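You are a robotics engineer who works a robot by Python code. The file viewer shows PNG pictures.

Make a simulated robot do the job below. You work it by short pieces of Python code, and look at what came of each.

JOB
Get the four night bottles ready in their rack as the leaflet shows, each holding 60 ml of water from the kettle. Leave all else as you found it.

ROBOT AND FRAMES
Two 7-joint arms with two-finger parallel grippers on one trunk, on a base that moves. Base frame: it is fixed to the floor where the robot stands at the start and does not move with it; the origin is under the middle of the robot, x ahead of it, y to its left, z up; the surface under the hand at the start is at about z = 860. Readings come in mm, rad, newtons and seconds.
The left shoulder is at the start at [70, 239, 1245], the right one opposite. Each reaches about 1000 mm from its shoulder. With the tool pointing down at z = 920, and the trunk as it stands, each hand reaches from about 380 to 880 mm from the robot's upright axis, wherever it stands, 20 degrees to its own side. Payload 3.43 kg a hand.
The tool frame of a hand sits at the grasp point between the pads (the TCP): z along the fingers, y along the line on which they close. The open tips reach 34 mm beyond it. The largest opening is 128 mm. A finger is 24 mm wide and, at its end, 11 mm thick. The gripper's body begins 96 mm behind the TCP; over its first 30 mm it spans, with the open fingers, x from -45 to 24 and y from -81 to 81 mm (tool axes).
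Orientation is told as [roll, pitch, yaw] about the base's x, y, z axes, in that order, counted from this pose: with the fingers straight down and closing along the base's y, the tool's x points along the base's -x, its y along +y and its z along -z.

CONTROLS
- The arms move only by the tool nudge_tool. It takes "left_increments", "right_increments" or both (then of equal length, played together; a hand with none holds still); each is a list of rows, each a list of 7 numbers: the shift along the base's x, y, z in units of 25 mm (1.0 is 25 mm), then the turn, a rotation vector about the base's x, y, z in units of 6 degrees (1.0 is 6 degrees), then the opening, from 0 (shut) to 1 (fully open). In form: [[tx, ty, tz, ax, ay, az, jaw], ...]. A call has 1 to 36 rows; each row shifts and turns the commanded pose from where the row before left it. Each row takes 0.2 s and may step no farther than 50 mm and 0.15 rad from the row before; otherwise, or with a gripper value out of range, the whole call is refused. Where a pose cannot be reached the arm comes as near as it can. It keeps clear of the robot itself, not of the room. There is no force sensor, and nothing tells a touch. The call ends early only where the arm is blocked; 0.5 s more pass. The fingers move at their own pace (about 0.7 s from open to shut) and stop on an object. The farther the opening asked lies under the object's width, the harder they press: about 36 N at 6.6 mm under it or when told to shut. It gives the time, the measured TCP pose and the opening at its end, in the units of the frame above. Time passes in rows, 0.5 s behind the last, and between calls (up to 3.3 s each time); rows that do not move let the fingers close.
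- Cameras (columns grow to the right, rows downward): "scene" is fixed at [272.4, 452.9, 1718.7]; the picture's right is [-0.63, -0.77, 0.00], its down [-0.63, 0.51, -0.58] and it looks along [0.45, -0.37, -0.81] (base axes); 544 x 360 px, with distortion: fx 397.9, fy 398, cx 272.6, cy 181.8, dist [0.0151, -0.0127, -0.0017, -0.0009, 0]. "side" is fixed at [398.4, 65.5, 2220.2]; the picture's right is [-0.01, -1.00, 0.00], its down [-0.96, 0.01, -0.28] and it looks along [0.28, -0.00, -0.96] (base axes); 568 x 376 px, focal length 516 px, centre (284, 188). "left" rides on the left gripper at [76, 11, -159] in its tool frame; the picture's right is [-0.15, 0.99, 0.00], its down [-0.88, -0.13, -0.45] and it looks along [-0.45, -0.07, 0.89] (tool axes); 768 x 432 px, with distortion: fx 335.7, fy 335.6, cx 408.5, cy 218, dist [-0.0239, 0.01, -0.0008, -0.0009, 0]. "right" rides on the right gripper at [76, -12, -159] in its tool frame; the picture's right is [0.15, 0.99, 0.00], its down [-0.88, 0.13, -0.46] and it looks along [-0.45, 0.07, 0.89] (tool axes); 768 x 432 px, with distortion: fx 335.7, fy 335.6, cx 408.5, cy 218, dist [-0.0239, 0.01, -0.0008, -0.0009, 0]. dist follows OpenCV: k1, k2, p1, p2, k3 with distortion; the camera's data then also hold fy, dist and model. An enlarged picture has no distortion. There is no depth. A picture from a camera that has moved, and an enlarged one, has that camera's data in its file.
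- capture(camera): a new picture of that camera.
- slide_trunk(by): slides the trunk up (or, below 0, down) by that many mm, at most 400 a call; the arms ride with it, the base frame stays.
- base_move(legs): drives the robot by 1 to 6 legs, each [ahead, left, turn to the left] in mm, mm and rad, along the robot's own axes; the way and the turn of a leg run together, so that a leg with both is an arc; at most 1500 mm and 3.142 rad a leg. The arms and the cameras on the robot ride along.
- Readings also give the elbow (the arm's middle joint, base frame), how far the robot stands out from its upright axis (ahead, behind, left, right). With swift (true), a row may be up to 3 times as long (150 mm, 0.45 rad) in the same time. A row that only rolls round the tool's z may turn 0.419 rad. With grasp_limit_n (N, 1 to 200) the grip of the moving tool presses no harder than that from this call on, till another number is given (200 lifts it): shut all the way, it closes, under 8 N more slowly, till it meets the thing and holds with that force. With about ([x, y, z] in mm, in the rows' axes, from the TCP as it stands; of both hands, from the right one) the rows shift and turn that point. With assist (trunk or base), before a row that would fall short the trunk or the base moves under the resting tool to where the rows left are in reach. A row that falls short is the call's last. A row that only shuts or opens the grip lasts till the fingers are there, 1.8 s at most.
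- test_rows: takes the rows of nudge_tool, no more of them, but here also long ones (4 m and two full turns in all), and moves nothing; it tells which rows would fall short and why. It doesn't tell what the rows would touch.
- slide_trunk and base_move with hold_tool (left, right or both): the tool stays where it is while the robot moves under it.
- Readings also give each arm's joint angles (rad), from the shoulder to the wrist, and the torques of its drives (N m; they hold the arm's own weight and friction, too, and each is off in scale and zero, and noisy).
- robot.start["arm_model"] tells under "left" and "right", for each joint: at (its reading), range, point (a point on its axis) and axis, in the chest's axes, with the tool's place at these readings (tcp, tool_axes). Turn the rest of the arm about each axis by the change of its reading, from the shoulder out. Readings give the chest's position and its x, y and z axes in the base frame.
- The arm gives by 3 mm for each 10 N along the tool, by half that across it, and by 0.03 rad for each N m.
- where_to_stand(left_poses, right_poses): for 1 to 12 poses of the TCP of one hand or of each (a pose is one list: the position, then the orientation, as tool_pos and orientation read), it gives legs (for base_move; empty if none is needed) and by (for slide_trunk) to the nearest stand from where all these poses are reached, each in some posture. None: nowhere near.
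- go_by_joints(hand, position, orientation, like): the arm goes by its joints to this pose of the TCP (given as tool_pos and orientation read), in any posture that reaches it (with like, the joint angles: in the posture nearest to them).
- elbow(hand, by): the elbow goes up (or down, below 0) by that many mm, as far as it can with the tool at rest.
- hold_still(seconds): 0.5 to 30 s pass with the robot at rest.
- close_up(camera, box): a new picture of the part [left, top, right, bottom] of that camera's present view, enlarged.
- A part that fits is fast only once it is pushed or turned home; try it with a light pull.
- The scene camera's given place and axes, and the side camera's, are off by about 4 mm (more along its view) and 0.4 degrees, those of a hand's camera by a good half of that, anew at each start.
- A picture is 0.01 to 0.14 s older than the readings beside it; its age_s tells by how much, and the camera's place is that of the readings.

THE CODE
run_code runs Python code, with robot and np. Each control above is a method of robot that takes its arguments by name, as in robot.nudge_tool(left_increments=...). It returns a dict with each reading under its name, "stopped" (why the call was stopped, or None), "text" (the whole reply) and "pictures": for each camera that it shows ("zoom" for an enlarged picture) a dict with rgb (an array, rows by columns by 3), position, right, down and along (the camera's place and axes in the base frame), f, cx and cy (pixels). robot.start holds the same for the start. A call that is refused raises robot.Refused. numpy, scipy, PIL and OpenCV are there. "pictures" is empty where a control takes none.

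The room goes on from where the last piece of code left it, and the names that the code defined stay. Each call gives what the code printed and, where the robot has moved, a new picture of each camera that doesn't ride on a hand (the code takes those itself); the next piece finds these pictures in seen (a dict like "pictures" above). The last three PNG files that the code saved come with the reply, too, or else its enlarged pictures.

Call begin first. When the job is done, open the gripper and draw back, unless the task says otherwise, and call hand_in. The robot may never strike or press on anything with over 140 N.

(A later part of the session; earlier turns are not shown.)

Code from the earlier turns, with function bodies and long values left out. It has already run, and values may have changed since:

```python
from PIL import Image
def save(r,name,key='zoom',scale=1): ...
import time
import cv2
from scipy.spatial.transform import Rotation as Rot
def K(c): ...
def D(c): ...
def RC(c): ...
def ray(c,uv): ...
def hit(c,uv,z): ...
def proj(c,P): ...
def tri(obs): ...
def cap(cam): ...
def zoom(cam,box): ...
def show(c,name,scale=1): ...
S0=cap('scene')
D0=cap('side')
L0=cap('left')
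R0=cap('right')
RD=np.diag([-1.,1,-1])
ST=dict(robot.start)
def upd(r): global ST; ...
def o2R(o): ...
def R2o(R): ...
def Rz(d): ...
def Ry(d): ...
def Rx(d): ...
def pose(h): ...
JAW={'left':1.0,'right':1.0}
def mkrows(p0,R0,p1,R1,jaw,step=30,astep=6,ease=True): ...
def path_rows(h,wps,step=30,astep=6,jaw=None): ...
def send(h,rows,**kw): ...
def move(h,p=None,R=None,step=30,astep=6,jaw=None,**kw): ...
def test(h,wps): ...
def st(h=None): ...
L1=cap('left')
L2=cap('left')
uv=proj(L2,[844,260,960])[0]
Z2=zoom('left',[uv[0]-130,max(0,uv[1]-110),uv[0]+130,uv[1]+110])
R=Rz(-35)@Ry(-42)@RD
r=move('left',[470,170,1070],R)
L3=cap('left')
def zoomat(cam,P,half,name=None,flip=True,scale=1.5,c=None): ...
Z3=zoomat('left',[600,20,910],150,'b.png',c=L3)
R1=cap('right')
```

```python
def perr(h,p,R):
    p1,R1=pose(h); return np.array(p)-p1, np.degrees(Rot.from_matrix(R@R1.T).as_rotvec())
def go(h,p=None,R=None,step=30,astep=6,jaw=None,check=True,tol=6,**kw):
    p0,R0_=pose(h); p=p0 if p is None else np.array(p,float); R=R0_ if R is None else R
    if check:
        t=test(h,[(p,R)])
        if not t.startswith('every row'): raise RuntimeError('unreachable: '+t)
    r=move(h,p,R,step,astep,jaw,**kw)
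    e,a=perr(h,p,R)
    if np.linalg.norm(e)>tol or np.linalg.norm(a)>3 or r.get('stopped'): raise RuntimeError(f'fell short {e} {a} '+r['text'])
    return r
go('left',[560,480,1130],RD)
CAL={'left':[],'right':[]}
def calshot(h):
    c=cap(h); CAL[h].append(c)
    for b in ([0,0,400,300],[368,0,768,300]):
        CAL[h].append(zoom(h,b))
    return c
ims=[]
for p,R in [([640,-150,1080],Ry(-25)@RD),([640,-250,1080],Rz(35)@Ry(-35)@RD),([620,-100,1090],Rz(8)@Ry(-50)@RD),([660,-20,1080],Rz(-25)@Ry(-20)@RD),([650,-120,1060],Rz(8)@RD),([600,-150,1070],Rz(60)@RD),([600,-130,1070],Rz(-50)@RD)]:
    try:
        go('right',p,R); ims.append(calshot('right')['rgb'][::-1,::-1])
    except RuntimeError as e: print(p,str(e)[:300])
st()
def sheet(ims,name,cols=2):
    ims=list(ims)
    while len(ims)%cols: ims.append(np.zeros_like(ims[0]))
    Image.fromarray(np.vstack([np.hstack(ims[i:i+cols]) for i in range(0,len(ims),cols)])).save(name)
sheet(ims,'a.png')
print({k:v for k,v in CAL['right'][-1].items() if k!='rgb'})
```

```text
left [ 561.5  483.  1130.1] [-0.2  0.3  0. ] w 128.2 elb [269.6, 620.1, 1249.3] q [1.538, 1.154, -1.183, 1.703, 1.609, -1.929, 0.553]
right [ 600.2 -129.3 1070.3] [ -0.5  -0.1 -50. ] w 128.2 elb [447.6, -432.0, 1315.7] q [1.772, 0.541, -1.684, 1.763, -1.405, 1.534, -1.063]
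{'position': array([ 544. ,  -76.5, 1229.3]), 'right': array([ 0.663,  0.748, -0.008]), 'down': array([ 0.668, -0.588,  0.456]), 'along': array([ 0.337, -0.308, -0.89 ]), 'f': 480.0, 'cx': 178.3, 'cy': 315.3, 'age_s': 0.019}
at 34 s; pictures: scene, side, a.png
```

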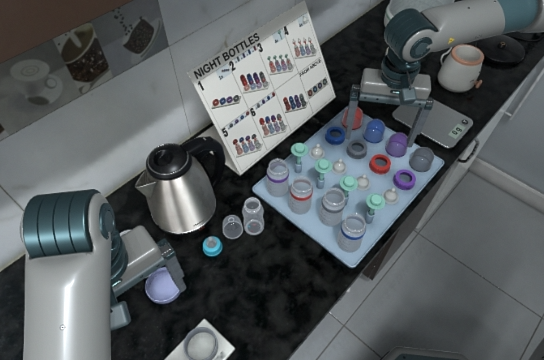

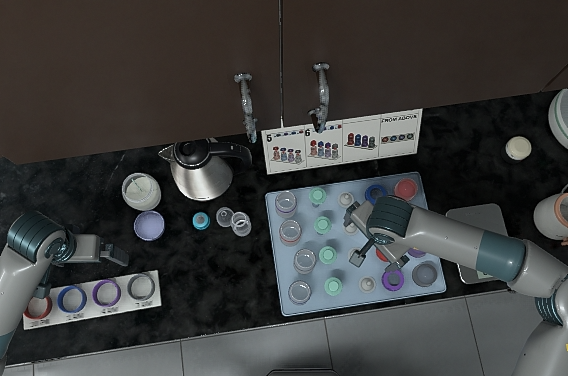

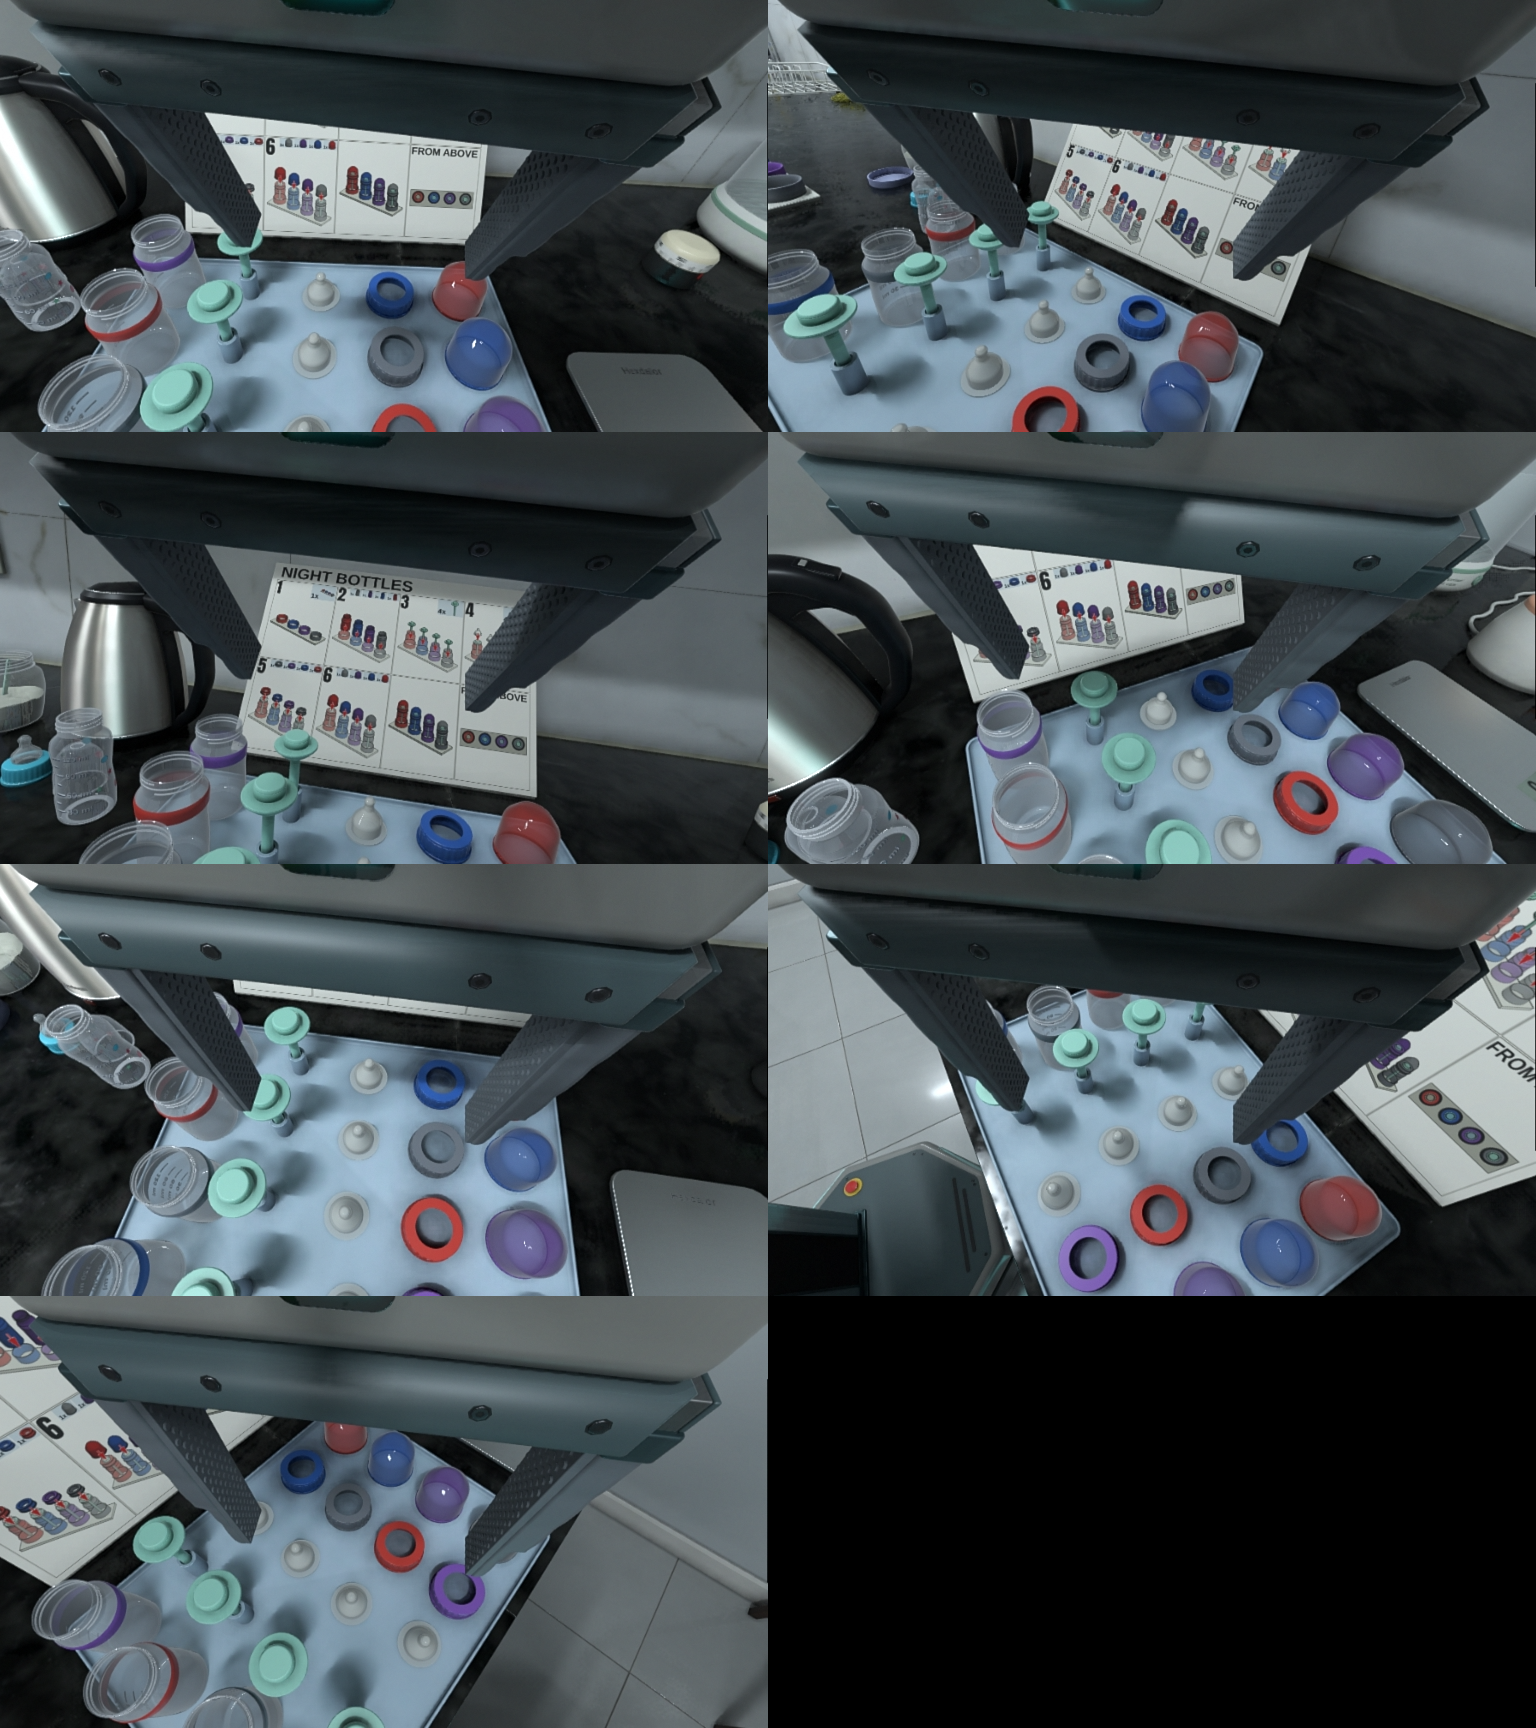

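```python
go('right',[520,-400,1130],RD)
def unflip(uv,s,W=768,H=432): return (W-1-((uv[0]+.5)/s-.5),H-1-((uv[1]+.5)/s-.5))
TL,e=tri([(S0,(187,73)),(L1,unflip((800,347),1.5)),(L2,unflip((611,200),1.5))]);print(TL,e)
TR,e=tri([(S0,(306,2)),(L1,unflip((1047,310),1.5))]);print(TR,e)
BL,e=tri([(S0,(240,176)),(D0,(267,174)),(L2,unflip((701,461),1.5))]);print(BL,e)
BR,e=tri([(S0,(339,96)),(D0,(419,153)),(L2,unflip((944,362),1.5))]);print(BR,e)
ims=[]
for p,R in [([620,200,1110],Rz(-35)@Ry(-40)@RD),([640,80,1100],Rz(-15)@Ry(-45)@RD),([660,0,1080],Rz(0)@Ry(-25)@RD),([630,-40,1080],Rz(20)@Ry(-15)@RD),([620,-60,1070],Rz(0)@RD),([600,-30,1070],Rz(-60)@RD),([590,-40,1070],Rz(50)@RD)]:
    try:
        go('left',p,R); ims.append(calshot('left')['rgb'][::-1,::-1])
    except RuntimeError as e: print(p,str(e)[:300])
st(); sheet(ims,'a.png')
```

```text
[ 964.931  139.446 1123.642] [array([-0.1, -0.1]), array([-0.8,  0.2]), array([ 0.8, -0.4])]
[1018.923 -267.211 1122.182] [array([-2.3, -0.6]), array([-4.3, -0.1])]
[831.984 111.386 855.565] [array([-0.5, -2.7]), array([-0.9,  0.9]), array([-0.9, -3. ])]
[ 892.308 -317.896  851.437] [array([-2.3, -1.9]), array([-0.2,  0.7]), array([-4.1, -2. ])]
left [ 590.9  -38.4 1068.6] [-0.1 -0.4 50.1] w 128.2 elb [496.7, 285.1, 1247.8] q [1.552, 0.176, -1.384, 1.585, 1.543, -1.756, 2.278]
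right [ 518.9 -400.4 1128.9] [ 0.5  0.1 -0.3] w 128.2 elb [263.7, -619.6, 1305.0] q [1.857, 1.159, -1.604, 1.958, -1.374, 1.731, -2.323]
at 55 s; pictures: scene, side, a.png
```

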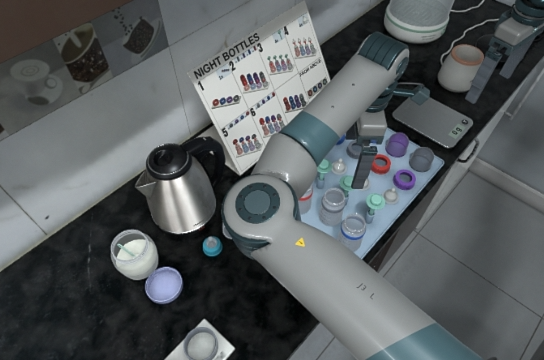

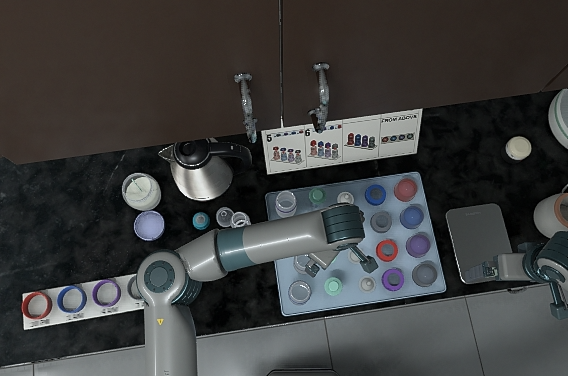

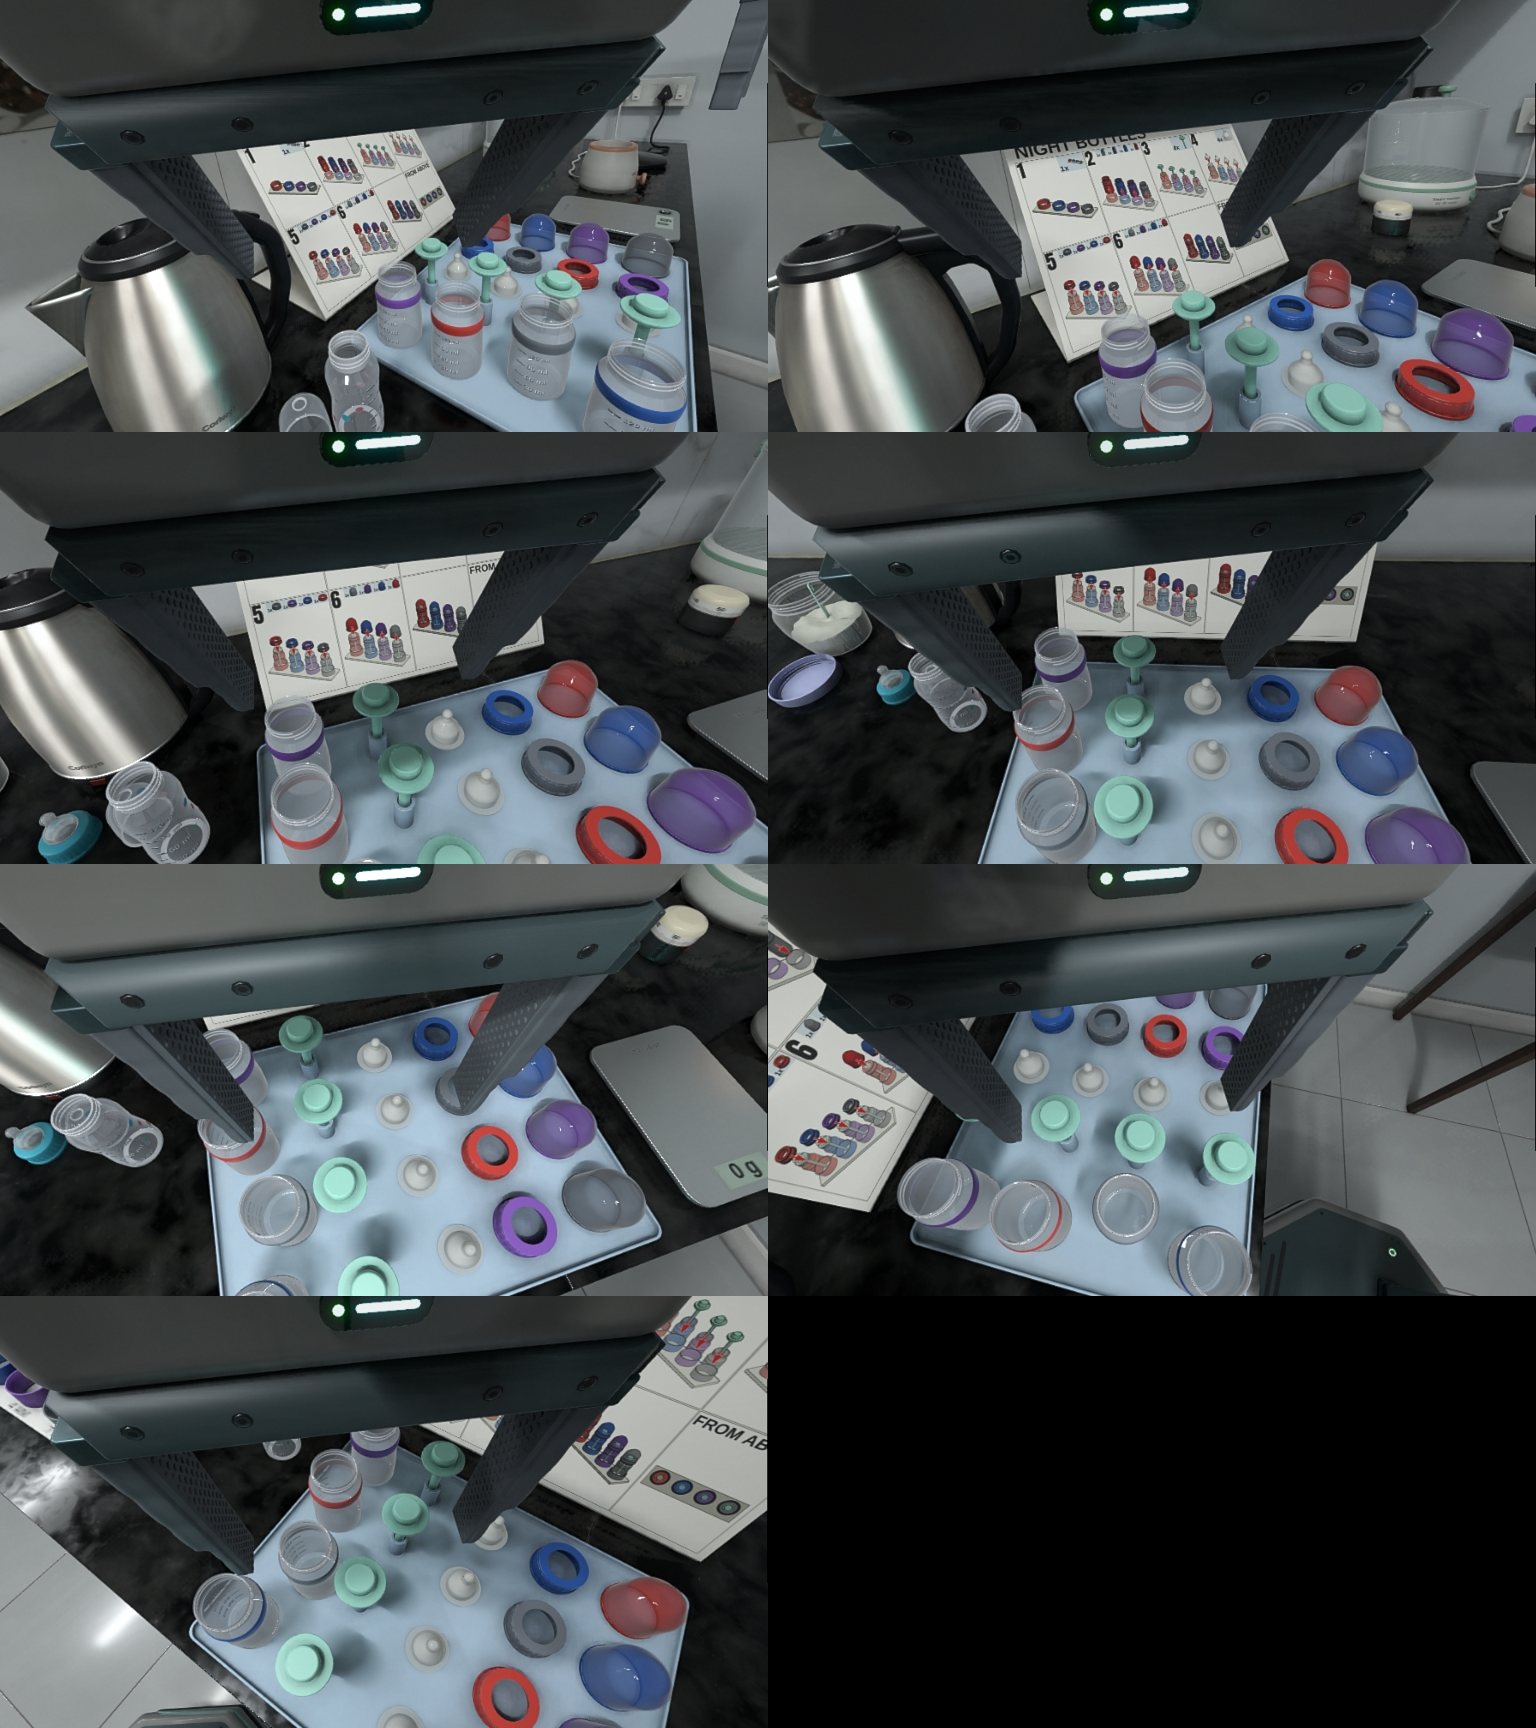

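```python
from scipy.optimize import least_squares
go('left',[560,400,1130],RD)
SZ=zoom('scene',[170,0,400,180]); DZ=zoom('side',[255,90,430,200]); S1=cap('scene'); D1=cap('side')
eu=(BR-BL)+(TR-TL); eu/=np.linalg.norm(eu); ev=(BL-TL)+(BR-TR); ev-=eu*(ev@eu); ev/=np.linalg.norm(ev)
sc=2.0; Wl,Hl=int(440*sc),int(310*sc)
uu,vv=np.meshgrid(np.arange(Wl),np.arange(Hl))
PW=TL+(uu.reshape(-1,1)/sc-5)*eu+(vv.reshape(-1,1)/sc-5)*ev
def fproj(c,P):
    q=(P-np.array(c['position']))@RC(c).T; x=q[:,0]/q[:,2]; y=q[:,1]/q[:,2]; k=D(c); r2=x*x+y*y
    g=1+k[0]*r2+k[1]*r2*r2+k[4]*r2**3
    xd=x*g+2*k[2]*x*y+k[3]*(r2+2*x*x); yd=y*g+k[2]*(r2+2*y*y)+2*k[3]*x*y
    uv=np.c_[c['f']*xd+c['cx'],c.get('fy',c['f'])*yd+c['cy']]; uv[q[:,2]<=1]=-1e4
    return uv
proj=lambda c,P: fproj(c,np.atleast_2d(np.array(P,float)))
def rect(c):
    m=fproj(c,PW).astype(np.float32).reshape(Hl,Wl,2)
    return cv2.remap(cv2.cvtColor(c['rgb'],cv2.COLOR_RGB2GRAY),m[...,0],m[...,1],cv2.INTER_CUBIC)
views=[('scene',SZ),('scene',S1),('side',DZ),('side',D1)]+[('left',c) for c in [L1,L2,L3,Z2]+CAL['left']]+[('right',c) for c in CAL['right']]
ref=cv2.GaussianBlur(rect(SZ),(0,0),1.2)
pts=cv2.goodFeaturesToTrack(ref,150,0.03,26,blockSize=15)[:,0].astype(int)
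h_=22;s_=30
pts=[p for p in pts if h_+s_<p[0]<Wl-h_-s_ and h_+s_<p[1]<Hl-h_-s_]
OBS=[]
for vi,(n,c) in enumerate(views):
    im=cv2.GaussianBlur(rect(c),(0,0),1.0); k=0
    for pi,(x,y) in enumerate(pts):
        t=ref[y-h_:y+h_+1,x-h_:x+h_+1]; w=im[y-h_-s_:y+h_+s_+1,x-h_-s_:x+h_+s_+1]
        if w.std()<3: continue
        m=cv2.matchTemplate(w,t,cv2.TM_CCOEFF_NORMED); _,mx,_,(i,j)=cv2.minMaxLoc(m)
        if mx<0.9 or i in(0,2*s_) or j in (0,2*s_): continue
        dx=0.5*(m[j,i-1]-m[j,i+1])/(m[j,i-1]-2*mx+m[j,i+1]); dy=0.5*(m[j-1,i]-m[j+1,i])/(m[j-1,i]-2*mx+m[j+1,i])
        P=TL+((x+i+dx-s_)/sc-5)*eu+((y+j+dy-s_)/sc-5)*ev
        OBS.append((vi,pi,proj(c,P)[0])); k+=1
    print(n,k,end='; ')
print(len(pts),len(OBS))
Image.fromarray(np.hstack([ref,rect(CAL['right'][6])])).save('a.png')
```

```text
scene 125; scene 98; side 53; side 45; left 109; left 60; left 82; left 34; left 90; left 102; left 103; left 112; left 110; left 110; left 52; left 49; left 49; left 30; left 29; left 27; left 0; left 0; left 0; left 17; left 0; left 22; left 23; left 9; left 0; right 48; right 41; right 42; right 70; right 71; right 67; right 105; right 103; right 100; right 41; right 38; right 39; right 0; right 0; right 0; right 11; right 10; right 0; right 24; right 0; right 22; 125 2372
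at 60 s; pictures: scene, side, a.png
```

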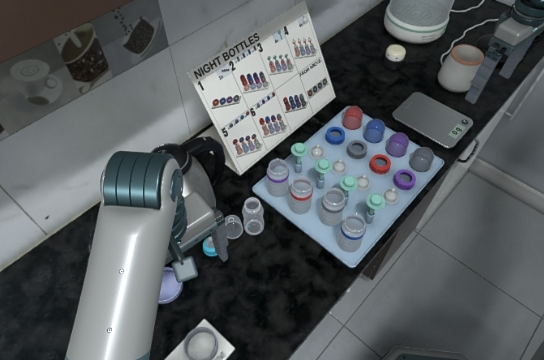

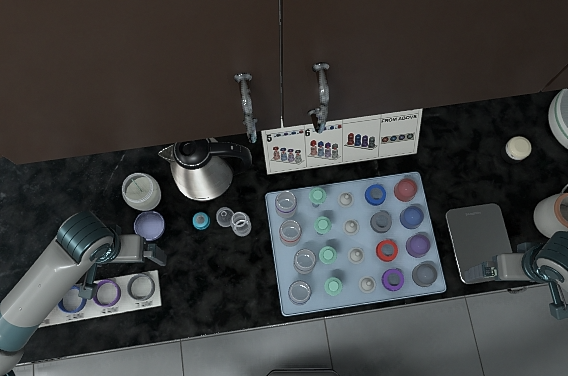

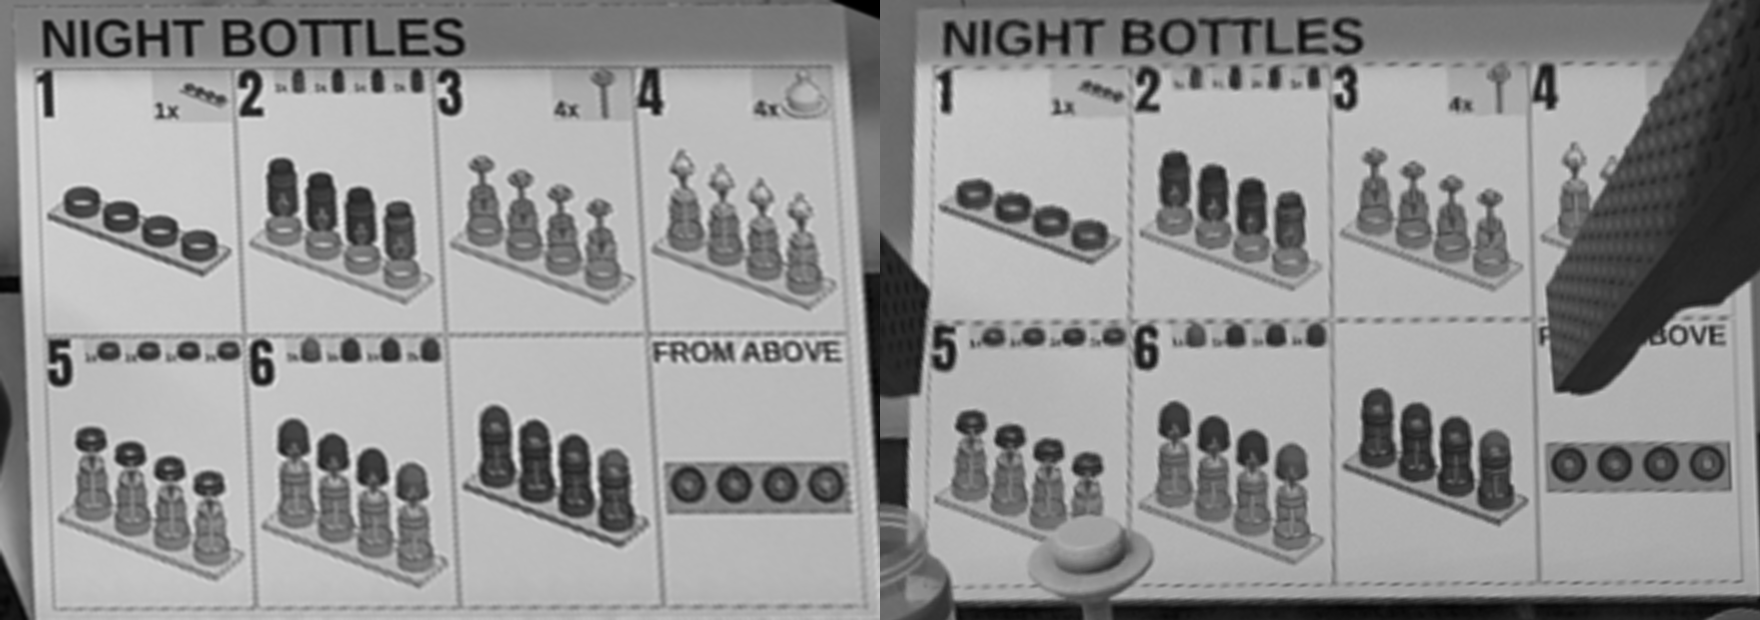

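```python
from scipy.sparse import lil_matrix
names=['scene','side','left','right']
def corr(c,d):
    R=RC(c); c2=dict(c); c2['position']=np.array(c['position'])+R.T@d[:3]
    R2=Rot.from_rotvec(d[3:6]*1e-3).as_matrix()@R
    c2['right'],c2['down'],c2['along']=R2; return c2
keys=[tuple(np.round(c['position'],0)) for n,c in views]
uk=sorted(set(k for k,(n,c) in zip(keys,views) if n in('left','right'))); vk=[uk.index(k) if k in uk else -1 for k in keys]
P0=np.array([TL+(x/sc-5)*eu+(y/sc-5)*ev for x,y in pts])
byv={}
for vi,pi,uv in OBS: byv.setdefault(vi,[]).append((pi,uv))
byv={vi:(np.array([a for a,b in l]),np.array([b for a,b in l])) for vi,l in byv.items()}
def unpack(x): return x[:24].reshape(4,6),x[24:24+6*len(uk)].reshape(-1,6),x[24+6*len(uk):].reshape(-1,3)
def res(x,det=False):
    dc,dp,P=unpack(x); out=[]
    for vi,(pi,uv) in byv.items():
        n,c=views[vi]; c2=corr(c,dc[names.index(n)]+(dp[vk[vi]] if vk[vi]>=0 else 0))
        e=fproj(c2,P[pi])-uv
        if det: print(n,vi,len(pi),np.sqrt((e**2).mean()).round(2),end=' | ')
        out.append(e.ravel()/0.5)
    pr=np.array([[4,4,6,7,7,7]]*2+[[2.5,2.5,3,4,4,4]]*2)
    out+= [(dc/pr).ravel()*1,(dp/np.array([.3,.3,.3,.8,.8,.8])).ravel()*1,((P-P0)/50).ravel()]
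    return np.concatenate(out)
x0=np.r_[np.zeros(24+6*len(uk)),P0.ravel()]
t0=time.time(); s=least_squares(res,x0,loss='soft_l1',f_scale=2,max_nfev=25); print(time.time()-t0)
dc,dp,PL=unpack(s.x); res(s.x,True); print(); print(dc); print(dp)
cov=np.linalg.inv(s.jac.T@s.jac); print(np.sqrt(np.diag(cov))[:24].reshape(4,6))
```

```text
80.11371850967407
scene 0 125 0.88 | scene 1 98 0.53 | side 2 53 3.38 | side 3 45 0.31 | left 4 109 1.04 | left 5 60 1.01 | left 6 82 0.15 | left 7 34 0.17 | left 8 90 0.12 | left 9 102 0.1 | left 10 103 0.1 | left 11 112 0.43 | left 12 110 0.59 | left 13 110 0.59 | left 14 52 0.11 | left 15 49 0.07 | left 16 49 0.06 | left 17 30 0.14 | left 18 29 0.13 | left 19 27 0.12 | left 23 17 0.16 | left 25 22 0.15 | left 26 23 0.24 | left 27 9 0.27 | right 29 48 0.1 | right 30 41 0.14 | right 31 42 0.11 | right 32 70 0.41 | right 33 71 1.56 | right 34 67 2.03 | right 35 105 1.52 | right 36 103 2.89 | right 37 100 2.66 | right 38 41 0.1 | right 39 38 0.08 | right 40 39 0.07 | right 44 11 0.15 | right 45 10 0.15 | right 47 24 0.35 | right 49 22 0.13 | 
[[-1.693 -1.408  7.571 -3.07  -1.517  0.749]
 [ 0.326  1.078  6.214  2.16   2.978 -2.229]
 [ 0.754 -3.405 -0.415 -0.068  4.898  0.346]
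 [ 1.134 -3.902  5.676 -0.454 -0.385  0.227]]
[[-0.163 -0.322 -0.299 -2.24   1.822 -0.692]
 [ 0.     0.051 -0.112  0.202  0.388 -0.404]
 [-0.352 -0.485 -0.179 -2.12   0.429  0.933]
 [ 0.126 -0.019 -2.733 -0.781 -0.407 -0.708]
 [-0.028 -0.562 -1.018 -1.285  0.876  0.204]
 [ 0.032 -0.033 -0.194  0.75  -0.103  1.548]
 [-0.048 -0.153 -0.118 -0.53   0.255 -0.141]
 [ 0.266  0.369  1.298  1.093 -3.911 -0.943]
 [ 0.482 -0.193 -0.026  0.119 -1.769 -1.409]
 [ 0.012 -0.047 -0.134 -0.354 -0.056 -1.504]
 [ 0.081  1.249  1.324  1.511 -5.094  2.218]
 [-0.443 -0.08   0.151 -0.324  1.695 -0.006]
 [ 0.     0.    -0.     0.    -0.     0.   ]
 [-0.158 -0.134  0.346 -0.033  2.212  0.694]
 [ 0.066  1.342  0.341  2.384 -0.984  1.696]
 [ 0.127  0.26   0.353  1.099  0.336 -0.374]
 [ 0.     0.    -0.     0.    -0.    -0.   ]]
[[1.633 1.697 1.439 1.603 1.513 1.261]
 [2.682 2.853 1.847 2.1   1.957 1.202]
 [0.519 0.66  0.564 0.997 0.92  0.992]
 [0.626 0.725 0.625 1.105 1.159 1.062]]
at 60 s; pictures: none, as the robot has not moved
```

```python
def resv(x):
    dc,dp,P=unpack(x); o={}
    for vi,(pi,uv) in byv.items():
        n,c=views[vi]; o[vi]=fproj(corr(c,dc[names.index(n)]+(dp[vk[vi]] if vk[vi]>=0 else 0)),P[pi])-uv
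    return o
e=resv(s.x)
for vi in list(byv):
    m=np.linalg.norm(e[vi],axis=1)<1.0; byv[vi]=(byv[vi][0][m],byv[vi][1][m])
def numjac(f,x,groups,pattern=None,eps=1e-3):
    pass
def sparsity():
    n=len(res(x0)); S=lil_matrix((n,len(x0)),dtype=int); r=0
    for vi,(pi,uv) in byv.items():
        k=names.index(views[vi][0])
        for p in pi:
            S[r:r+2,6*k:6*k+6]=1
            if vk[vi]>=0: S[r:r+2,24+6*vk[vi]:30+6*vk[vi]]=1
            S[r:r+2,24+6*len(uk)+3*p:27+6*len(uk)+3*p]=1; r+=2
    for i in range(len(x0)): S[r+i,i]=1
    return S
from scipy.optimize._numdiff import approx_derivative,group_columns
def gn(f,x,S,it=6):
    g=group_columns(S)
    for i in range(it):
        r=f(x); J=approx_derivative(f,x,method='2-point',abs_step=1e-3,sparsity=(S,g),f0=r)
        H=(J.T@J).toarray(); dx=-np.linalg.solve(H,J.T@r); x=x+dx
        print(round(r@r,1),end=' ')
    return x,H
t0=time.time(); x1,H=gn(res,s.x,sparsity()); print(time.time()-t0)
dc,dp,PL=unpack(x1); res(x1,True); print(); print(dc); 
for k,d in zip(uk,dp): print(k,d)
```

```text
687.2 260.9 260.1 260.1 260.1 260.1 1.106281042098999
scene 0 121 0.08 | scene 1 94 0.15 | side 2 51 0.16 | side 3 45 0.31 | left 4 103 0.09 | left 5 58 0.14 | left 6 81 0.08 | left 7 34 0.14 | left 8 90 0.11 | left 9 102 0.06 | left 10 103 0.06 | left 11 108 0.11 | left 12 106 0.07 | left 13 106 0.07 | left 14 52 0.1 | left 15 49 0.06 | left 16 49 0.06 | left 17 30 0.12 | left 18 29 0.08 | left 19 27 0.08 | left 23 17 0.11 | left 25 22 0.13 | left 26 23 0.1 | left 27 9 0.13 | right 29 48 0.09 | right 30 40 0.07 | right 31 42 0.1 | right 32 68 0.11 | right 33 69 0.07 | right 34 65 0.07 | right 35 98 0.11 | right 36 94 0.07 | right 37 92 0.06 | right 38 41 0.1 | right 39 38 0.09 | right 40 39 0.08 | right 44 11 0.08 | right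 45 10 0.1 | right 47 23 0.16 | right 49 22 0.11 | 
[[ 1.355 -4.181 -2.239 -4.208  1.098  1.996]
 [-1.038  1.807 -3.194 -0.283  1.329 -0.738]
 [-0.046  0.787 -3.973  2.399  2.486  0.228]
 [-0.261  0.38   1.156  1.044  0.613  1.441]]
(np.float64(362.0), np.float64(498.0), np.float64(1179.0)) [ 0.185 -0.132 -0.032 -0.686  0.157 -0.753]
(np.float64(378.0), np.float64(314.0), np.float64(1153.0)) [-0.046  0.121 -0.023  0.417  0.447 -0.537]
(np.float64(439.0), np.float64(372.0), np.float64(1178.0)) [-0.066 -0.323 -0.114 -1.165 -0.047  0.686]
(np.float64(453.0), np.float64(-135.0), np.float64(1135.0)) [ 0.102  0.359 -0.5    0.971 -0.315  0.054]
(np.float64(480.0), np.float64(135.0), np.float64(1159.0)) [-0.185 -0.154 -0.001 -0.018  0.954 -0.484]
(np.float64(496.0), np.float64(302.0), np.float64(1182.0)) [ 0.067  0.333  0.175  1.052 -0.547  0.809]
(np.float64(504.0), np.float64(-160.0), np.float64(1191.0)) [-0.124  0.008  0.167 -0.08   0.506 -0.062]
(np.float64(518.0), np.float64(-70.0), np.float64(1214.0)) [ 0.198  0.101  0.355  0.177 -0.941 -0.071]
(np.float64(520.0), np.float64(-346.0), np.float64(1165.0)) [ 0.325 -0.052  0.053 -0.083 -1.032 -0.065]
(np.float64(523.0), np.float64(12.0), np.float64(1189.0)) [-0.27   0.049 -0.284  0.114  1.035 -0.557]
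(np.float64(531.0), np.float64(-92.0), np.float64(1229.0)) [-0.102  0.202  0.123  0.426  0.017  0.449]
(np.float64(540.0), np.float64(26.0), np.float64(1204.0)) [-0.301  0.137  0.449  0.184  0.519 -0.206]
(np.float64(543.0), np.float64(-51.0), np.float64(1230.0)) [0. 0. 0. 0. 0. 0.]
(np.float64(544.0), np.float64(-76.0), np.float64(1229.0)) [ 0.076 -0.261 -0.003 -0.525 -0.19   0.76 ]
(np.float64(571.0), np.float64(-222.0), np.float64(1228.0)) [-0.082 -0.185 -0.155 -0.427  0.537 -0.424]
(np.float64(572.0), np.float64(41.0), np.float64(1230.0)) [ 0.219 -0.185 -0.239 -0.221 -0.976  0.467]
(np.float64(578.0), np.float64(-144.0), np.float64(1219.0)) [0. 0. 0. 0. 0. 0.]
at 60 s; pictures: none, as the robot has not moved
```

```python
DC={n:dc[i].copy() for i,n in enumerate(names)}
def fix(c,n):
    c=dict(c)
    if 'raw' in c: c.update(c['raw'])
    raw={k:c[k] for k in('position','right','down','along')}
    c=corr(c,DC[n]); c['raw']=raw; c['name']=n; return c
def cap(cam):
    c=fix(robot.capture(camera=cam)['pictures'][cam],cam)
    if cam in('left','right'): c['tool']=pose(cam)
    return c
def zoom(cam,box):
    c=fix(robot.close_up(camera=cam,box=[int(round(b)) for b in box])['pictures']['zoom'],cam)
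    if cam in('left','right'): c['tool']=pose(cam)
    return c
S0,S1,SZ=[fix(c,'scene') for c in (S0,S1,SZ)]; D0,D1,DZ=[fix(c,'side') for c in (D0,D1,DZ)]
L0,L1,L2,L3,Z2,Z3=[fix(c,'left') for c in (L0,L1,L2,L3,Z2,Z3)]; R0,R1=[fix(c,'right') for c in (R0,R1)]
for h in CAL: CAL[h]=[fix(c,h) for c in CAL[h]]
def flipcam(c):
    # same camera, picture turned by 180 degrees (upright for the hand cameras)
    c2=dict(c); H,W=c['rgb'].shape[:2]; c2['rgb']=np.ascontiguousarray(c['rgb'][::-1,::-1]); c2['right']=-np.array(c['right']); c2['down']=-np.array(c['down'])
    c2['cx']=W-1-c['cx']; c2['cy']=H-1-c['cy']
    if c.get('dist') is not None: d=np.array(c['dist'],float); d[2:4]*=-1; c2['dist']=d
    c2.pop('raw',None); return c2
def scalecam(c,s):
    c2=dict(c); H,W=c['rgb'].shape[:2]; c2['rgb']=cv2.resize(c['rgb'],(int(round(W*s)),int(round(H*s))),interpolation=cv2.INTER_CUBIC)
    c2['f']=c['f']*s; c2['fy']=c.get('fy',c['f'])*s; c2['cx']=(c['cx']+.5)*s-.5; c2['cy']=(c['cy']+.5)*s-.5; c2.pop('raw',None); return c2
def up(c,s=1.5): return scalecam(flipcam(c) if c['name'] in('left','right') else c,s)
lp=np.array(PL); cL=lp.mean(0); u,s_v,vt=np.linalg.svd(lp-cL); print('leaflet normal',vt[2],'c',cL,s_v)
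ZS=up(zoom('scene',[245,95,455,275]),2); ZD=up(zoom('side',[255,160,455,325]),2)
show(ZS,'a.png'); show(ZD,'b.png')
```

```text
leaflet normal [-0.859 -0.121  0.498] c [930.888 -78.517 995.454] [1217.216  793.293   10.097]
at 60 s; pictures: a.png, b.png
```

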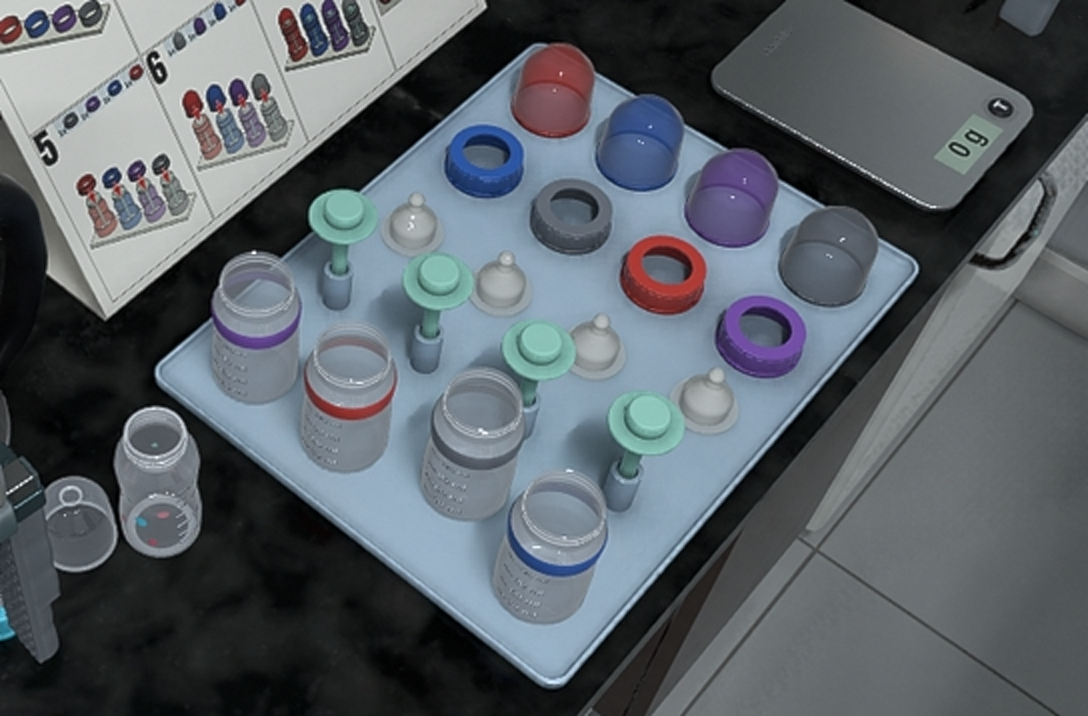

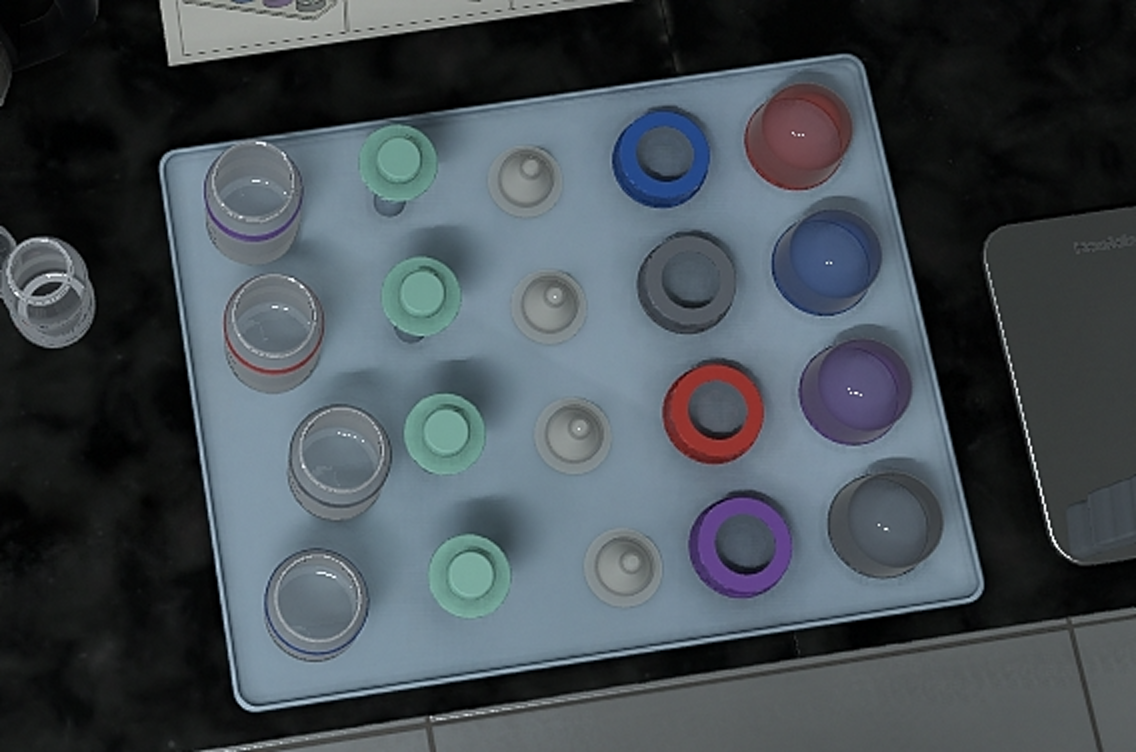

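```python
picks={'b_purple':((256,281),(254,181)),'b_red':((353,355),(274,316)),'b_grey':((482,402),(342,448)),'b_blue':((564,506),(317,596)),
'v0':((344,206),(399,160)),'v1':((440,271),(422,293)),'v2':((541,340),(446,432)),'v3':((649,413),(471,574)),
't0':((417,199),(531,167)),'t1':((507,258),(555,295)),'t2':((602,320),(579,427)),'t3':((717,375),(630,562)),
'c_blue':((486,152),(665,153)),'c_grey':((574,206),(689,277)),'c_red':((666,265),(718,408)),'c_purple':((764,324),(746,543))}
PART={}
for k,(a,b) in picks.items():
    P,e=tri([(ZS,a),(ZD,b)]); PART[k]=P; print(k,P.round(1),e)
from scipy.ndimage import map_coordinates
def circ(C,r,n=72,N=None):
    a=np.linspace(0,2*np.pi,n,endpoint=False); o=np.c_[r*np.cos(a),r*np.sin(a),np.zeros(n)]
    if N is not None: o=o@N.T
    return np.array(C,float)+o
def edges(c,C,r,win=1.5,n=72,sig=0.8,thr=3):
    # strongest colour edge across the circle, searched +-win mm in its plane
    if '_f' not in c or c.get('_fs')!=(sig,id(c['rgb'])): c['_f']=cv2.GaussianBlur(c['rgb'].astype(np.float32),(0,0),sig); c['_fs']=(sig,id(c['rgb']))
    im=c['_f']; H,W=im.shape[:2]
    u0=proj(c,circ(C,r,n)); t=np.roll(u0,-1,0)-np.roll(u0,1,0); t/=np.linalg.norm(t,axis=1)[:,None]+1e-9; nr=np.c_[t[:,1],-t[:,0]]
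    pxmm=c['f']/((np.array(C)-c['position'])@RC(c)[2]); w=max(2.5,win*pxmm); ss=np.arange(-w,w+.01,0.25)
    U=u0[:,None,:]+ss[None,:,None]*nr[:,None,:]
    ok=(U[...,0].min(1)>2)&(U[...,0].max(1)<W-3)&(U[...,1].min(1)>2)&(U[...,1].max(1)<H-3)
    if ok.sum()<3: return np.zeros((0,2)),np.zeros(0,int)
    V=np.stack([map_coordinates(im[...,k],[U[...,1],U[...,0]],order=1,mode='nearest') for k in range(3)],-1)
    G=np.linalg.norm(V[:,4:]-V[:,:-4],axis=2); j=G.argmax(1); g=G.max(1)
    ok&=(g>thr)&(j>0)&(j<G.shape[1]-1)
    return (u0+ss[j+2][:,None]*nr)[ok],np.where(ok)[0]
def cres(c,E,C,r):
    u=proj(c,circ(C,r,180)); d=((E[:,None]-u[None])**2).sum(2); j=d.argmin(1)
    t=u[(j+1)%180]-u[j-1]; t/=np.linalg.norm(t,axis=1)[:,None]
    return (E-u[j])[:,0]*t[:,1]-(E-u[j])[:,1]*t[:,0]
def fitc(cs,C,r,wins=(3,1.5,1),fixz=False,fixr=False,minfrac=0.0,ret=False):
    x=np.r_[C,r].astype(float); free=[0,1]+([] if fixz else [2])+([] if fixr else [3])
    for w in wins:
        Es=[(c,edges(c,x[:3],x[3],w)[0]) for c in cs if (x[:3]-c['position'])@RC(c)[2]>30]; Es=[(c,E) for c,E in Es if len(E)>10]
        if minfrac and w!=wins[0]: Es=[(c,E) for c,E in Es if (abs(cres(c,E,x[:3],x[3]))<1).sum()>72*minfrac]
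        def f(y):
            z=x.copy(); z[free]=y; return np.concatenate([cres(c,E,z[:3],z[3]) for c,E in Es])
        s_=least_squares(f,x[free],loss='cauchy',f_scale=0.7); x[free]=s_.x
    rr=f(s_.x); info=(len(Es),len(rr),round(float((abs(rr)<1).mean()),2))
    return (x,info,Es) if ret else (x,info)
HV=[c for h in CAL for c in CAL[h]]
FIT={}
for k in PART:
    if k[0]=='c': x,i,Es=fitc(HV,PART[k],15.5,minfrac=.4,ret=True)
    elif k[0]=='v': x,i,Es=fitc(HV,PART[k]-[0,0,9],20,minfrac=.4,ret=True)
    else: continue
    FIT[k]=(x,Es); print(k,x.round(2),i)
```

```text
b_purple [731.7  60.8 960.9] [array([0.8, 0.3]), array([-0.5, -0.8])]
b_red [655.4  50.1 957. ] [array([-0.7, -0.3]), array([0.4, 0.7])]
b_grey [582.7  14.4 957.3] [array([-0.6, -0.3]), array([0.3, 0.7])]
b_blue [503.8  29.1 959.2] [array([-1.4, -0.7]), array([0.6, 1.5])]
v0 [742.4 -20.  962.6] [array([0.4, 0.2]), array([-0.3, -0.4])]
v1 [666.5 -30.8 962.2] [array([-0.5, -0.2]), array([0.3, 0.5])]
v2 [590.4 -41.4 962. ] [array([-0.2, -0.1]), array([0.1, 0.3])]
v3 [514.8 -52.2 961.9] [array([-0.6, -0.3]), array([0.3, 0.6])]
t0 [ 754.1 -101.1  900.8] [array([-0.2, -0.1]), array([0.1, 0.2])]
t1 [ 677.7 -111.6  901.5] [array([-0.4, -0.2]), array([0.2, 0.4])]
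t2 [ 601.4 -121.4  903.3] [array([-0.5, -0.2]), array([0.3, 0.6])]
t3 [ 526.1 -146.1  902.7] [array([-0.7, -0.3]), array([0.3, 0.8])]
c_blue [ 767.1 -183.2  881.4] [array([-0.4, -0.2]), array([0.2, 0.4])]
c_grey [ 690.7 -192.5  884.3] [array([-1.4, -0.6]), array([0.8, 1.6])]
c_red [ 614.9 -204.7  881.7] [array([-0.6, -0.3]), array([0.3, 0.7])]
c_purple [ 538.4 -214.5  885.4] [array([0.3, 0.1]), array([-0.2, -0.4])]
v0 [744.05 -20.16 951.55  22.63] (34, 2123, 0.78)
v1 [667.12 -30.97 952.6   22.16] (33, 2190, 0.76)
v2 [590.57 -41.92 954.05  21.82] (21, 1438, 0.84)
v3 [514.9  -52.62 953.93  21.58] (11, 578, 0.79)
c_blue [ 766.44 -182.55  883.5    16.85] (35, 2366, 0.9)
c_grey [ 689.97 -193.04  884.15   16.92] (31, 2082, 0.83)
c_red [ 614.05 -203.64  883.82   16.94] (25, 1634, 0.82)
c_purple [ 537.86 -213.95  885.06   16.89] (11, 776, 0.93)
at 60 s; pictures: none, as the robot has not moved
```

```python
for p,R in [([470,-300,1000],Rz(55)@Ry(-50)@RD),([520,-330,1000],Rz(70)@Ry(-50)@RD),([560,-350,990],Rz(85)@Ry(-50)@RD)]:
    print(test('right',[(p,R)]))
for p,R in [([480,200,1010],Rz(-65)@Ry(-50)@RD),([500,200,1010],Rz(-80)@Ry(-50)@RD)]:
    print(test('left',[(p,R)]))
```

```text
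right hand would fall short: row 3 (row 3: joint 7 at its end (1 is at the shoulder); short by 38.0 mm and 0.279 rad; another posture of the arm reaches the last pose; with assist the robot looks for a place from which the rows are in reach)
right hand would fall short: row 2, 3 (row 2: joint 7 at its end (1 is at the shoulder); short by 34.0 mm and 0.349 rad; another posture of the arm reaches the last pose; with assist the robot looks for a place from which the rows are in reach)
right hand would fall short: row 2, 3 (row 2: joint 7 at its end (1 is at the shoulder); short by 53.0 mm and 0.576 rad; another posture of the arm reaches the last pose; with assist the robot looks for a place from which the rows are in reach)
every row is in reach
every row is in reach
at 60 s; pictures: scene, side
```

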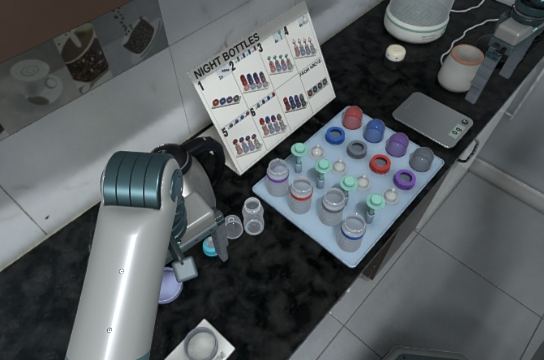

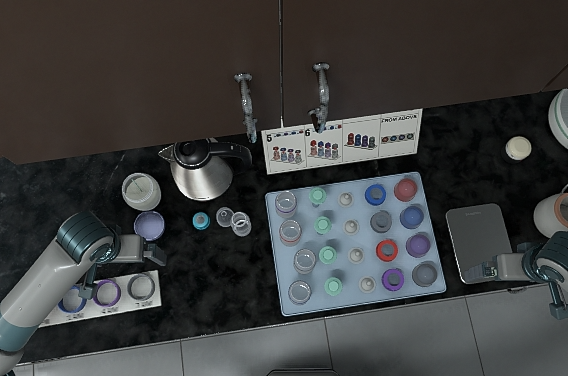

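```python
go('left',[440,130,1010],Rz(-55)@Ry(-50)@RD); st('left')
L4=cap('left'); show(up(L4),'a.png')
def profile(c,C,rw=40,z0=855,z1=975,s=7,az=None):
    # picture on the upright plane through the axis at C, with a mm grid
    d=np.array(C[:2])-c['position'][:2]; d/=np.linalg.norm(d); e=np.array([d[1],-d[0],0]) if az is None else np.array([np.cos(np.radians(az)),np.sin(np.radians(az)),0])
    W=int(2*rw*s);H=int((z1-z0)*s); u,v=np.meshgrid(np.arange(W),np.arange(H))
    P=np.array([C[0],C[1],0])+(u.reshape(-1,1)/s-rw)*e+(z1-v.reshape(-1,1)/s)*np.array([0,0,1])
    m=proj(c,P).astype(np.float32).reshape(H,W,2); im=cv2.remap(c['rgb'],m[...,0],m[...,1],cv2.INTER_CUBIC)
    ov=im.copy(); g=10 if s>=4 else 20
    for z in range(int(np.ceil(z0/g)*g),int(z1),g):
        y=int((z1-z)*s); cv2.line(ov,(0,y),(W,y),(255,255,0),1); cv2.putText(im,str(z),(2,y-2),0,0.45,(255,255,0),1);cv2.putText(ov,str(z),(2,y-2),0,0.45,(255,255,0),1)
    for r in range(-int(rw//g*g),int(rw),g):
        x=int((r+rw)*s); cv2.line(ov,(x,0),(x,H),(255,255,0) if r else (255,0,0),1); cv2.putText(im,str(r),(x+1,12),0,0.4,(255,255,0),1);cv2.putText(ov,str(r),(x+1,12),0,0.4,(255,255,0),1)
    return cv2.addWeighted(im,.7,ov,.3,0)
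def zoomP(cam,P,mm,c=None):
    c=c or cap(cam); uv=proj(c,P)[0]; H,W=c['rgb'].shape[:2]; hh=max(H/12,mm*c['f']/((np.array(P)-c['position'])@RC(c)[2])); hh=min(hh,H/2); hw=hh*W/H
    x=np.clip(uv[0],hw,W-hw); y=np.clip(uv[1],hh,H-hh)
    return zoom(cam,[x-hw,y-hh,x+hw,y+hh])
for k in FIT: PART[k][:2]=FIT[k][0][:2]
zb=zoomP('left',[*PART['b_blue'][:2],912],65,L4); zv=zoomP('left',[*PART['v3'][:2],915],65,L4); zt=zoomP('left',[*PART['t3'][:2],885],35,L4); zc=zoomP('left',[*PART['c_purple'][:2],880],35,L4)
KG=hit(ZD,(885,527),885); zk=zoomP('left',KG,45,L4)
show(np.hstack([profile(zb,PART['b_blue']),profile(zv,PART['v3'])]),'b.png')
show(np.hstack([profile(zt,PART['t3'],35,850,925),profile(zc,PART['c_purple'],35,850,925),profile(zk,KG,35,850,925)]),'c.png')
```

```text
Traceback (most recent call last):
  File "code17", line 2, in <module>
    go('left',[440,130,1010],Rz(-55)@Ry(-50)@RD); st('left')
    ~~^^^^^^^^^^^^^^^^^^^^^^^^^^^^^^^^^^^^^^^^^^
  File "code9", line 8, in go
    if not t.startswith('every row'): raise RuntimeError('unreachable: '+t)
                                      ^^^^^^^^^^^^^^^^^^^^^^^^^^^^^^^^^^^^^
RuntimeError: unreachable: left hand would fall short: row 2, 3 (row 2: joint 4 at its end (1 is at the shoulder); short by 8.0 mm and 0.035 rad; the last pose is in reach with the trunk moved by 100.0 mm; with assist the robot looks for a place from which the rows are in reach)
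at 60 s; pictures: scene, side
```

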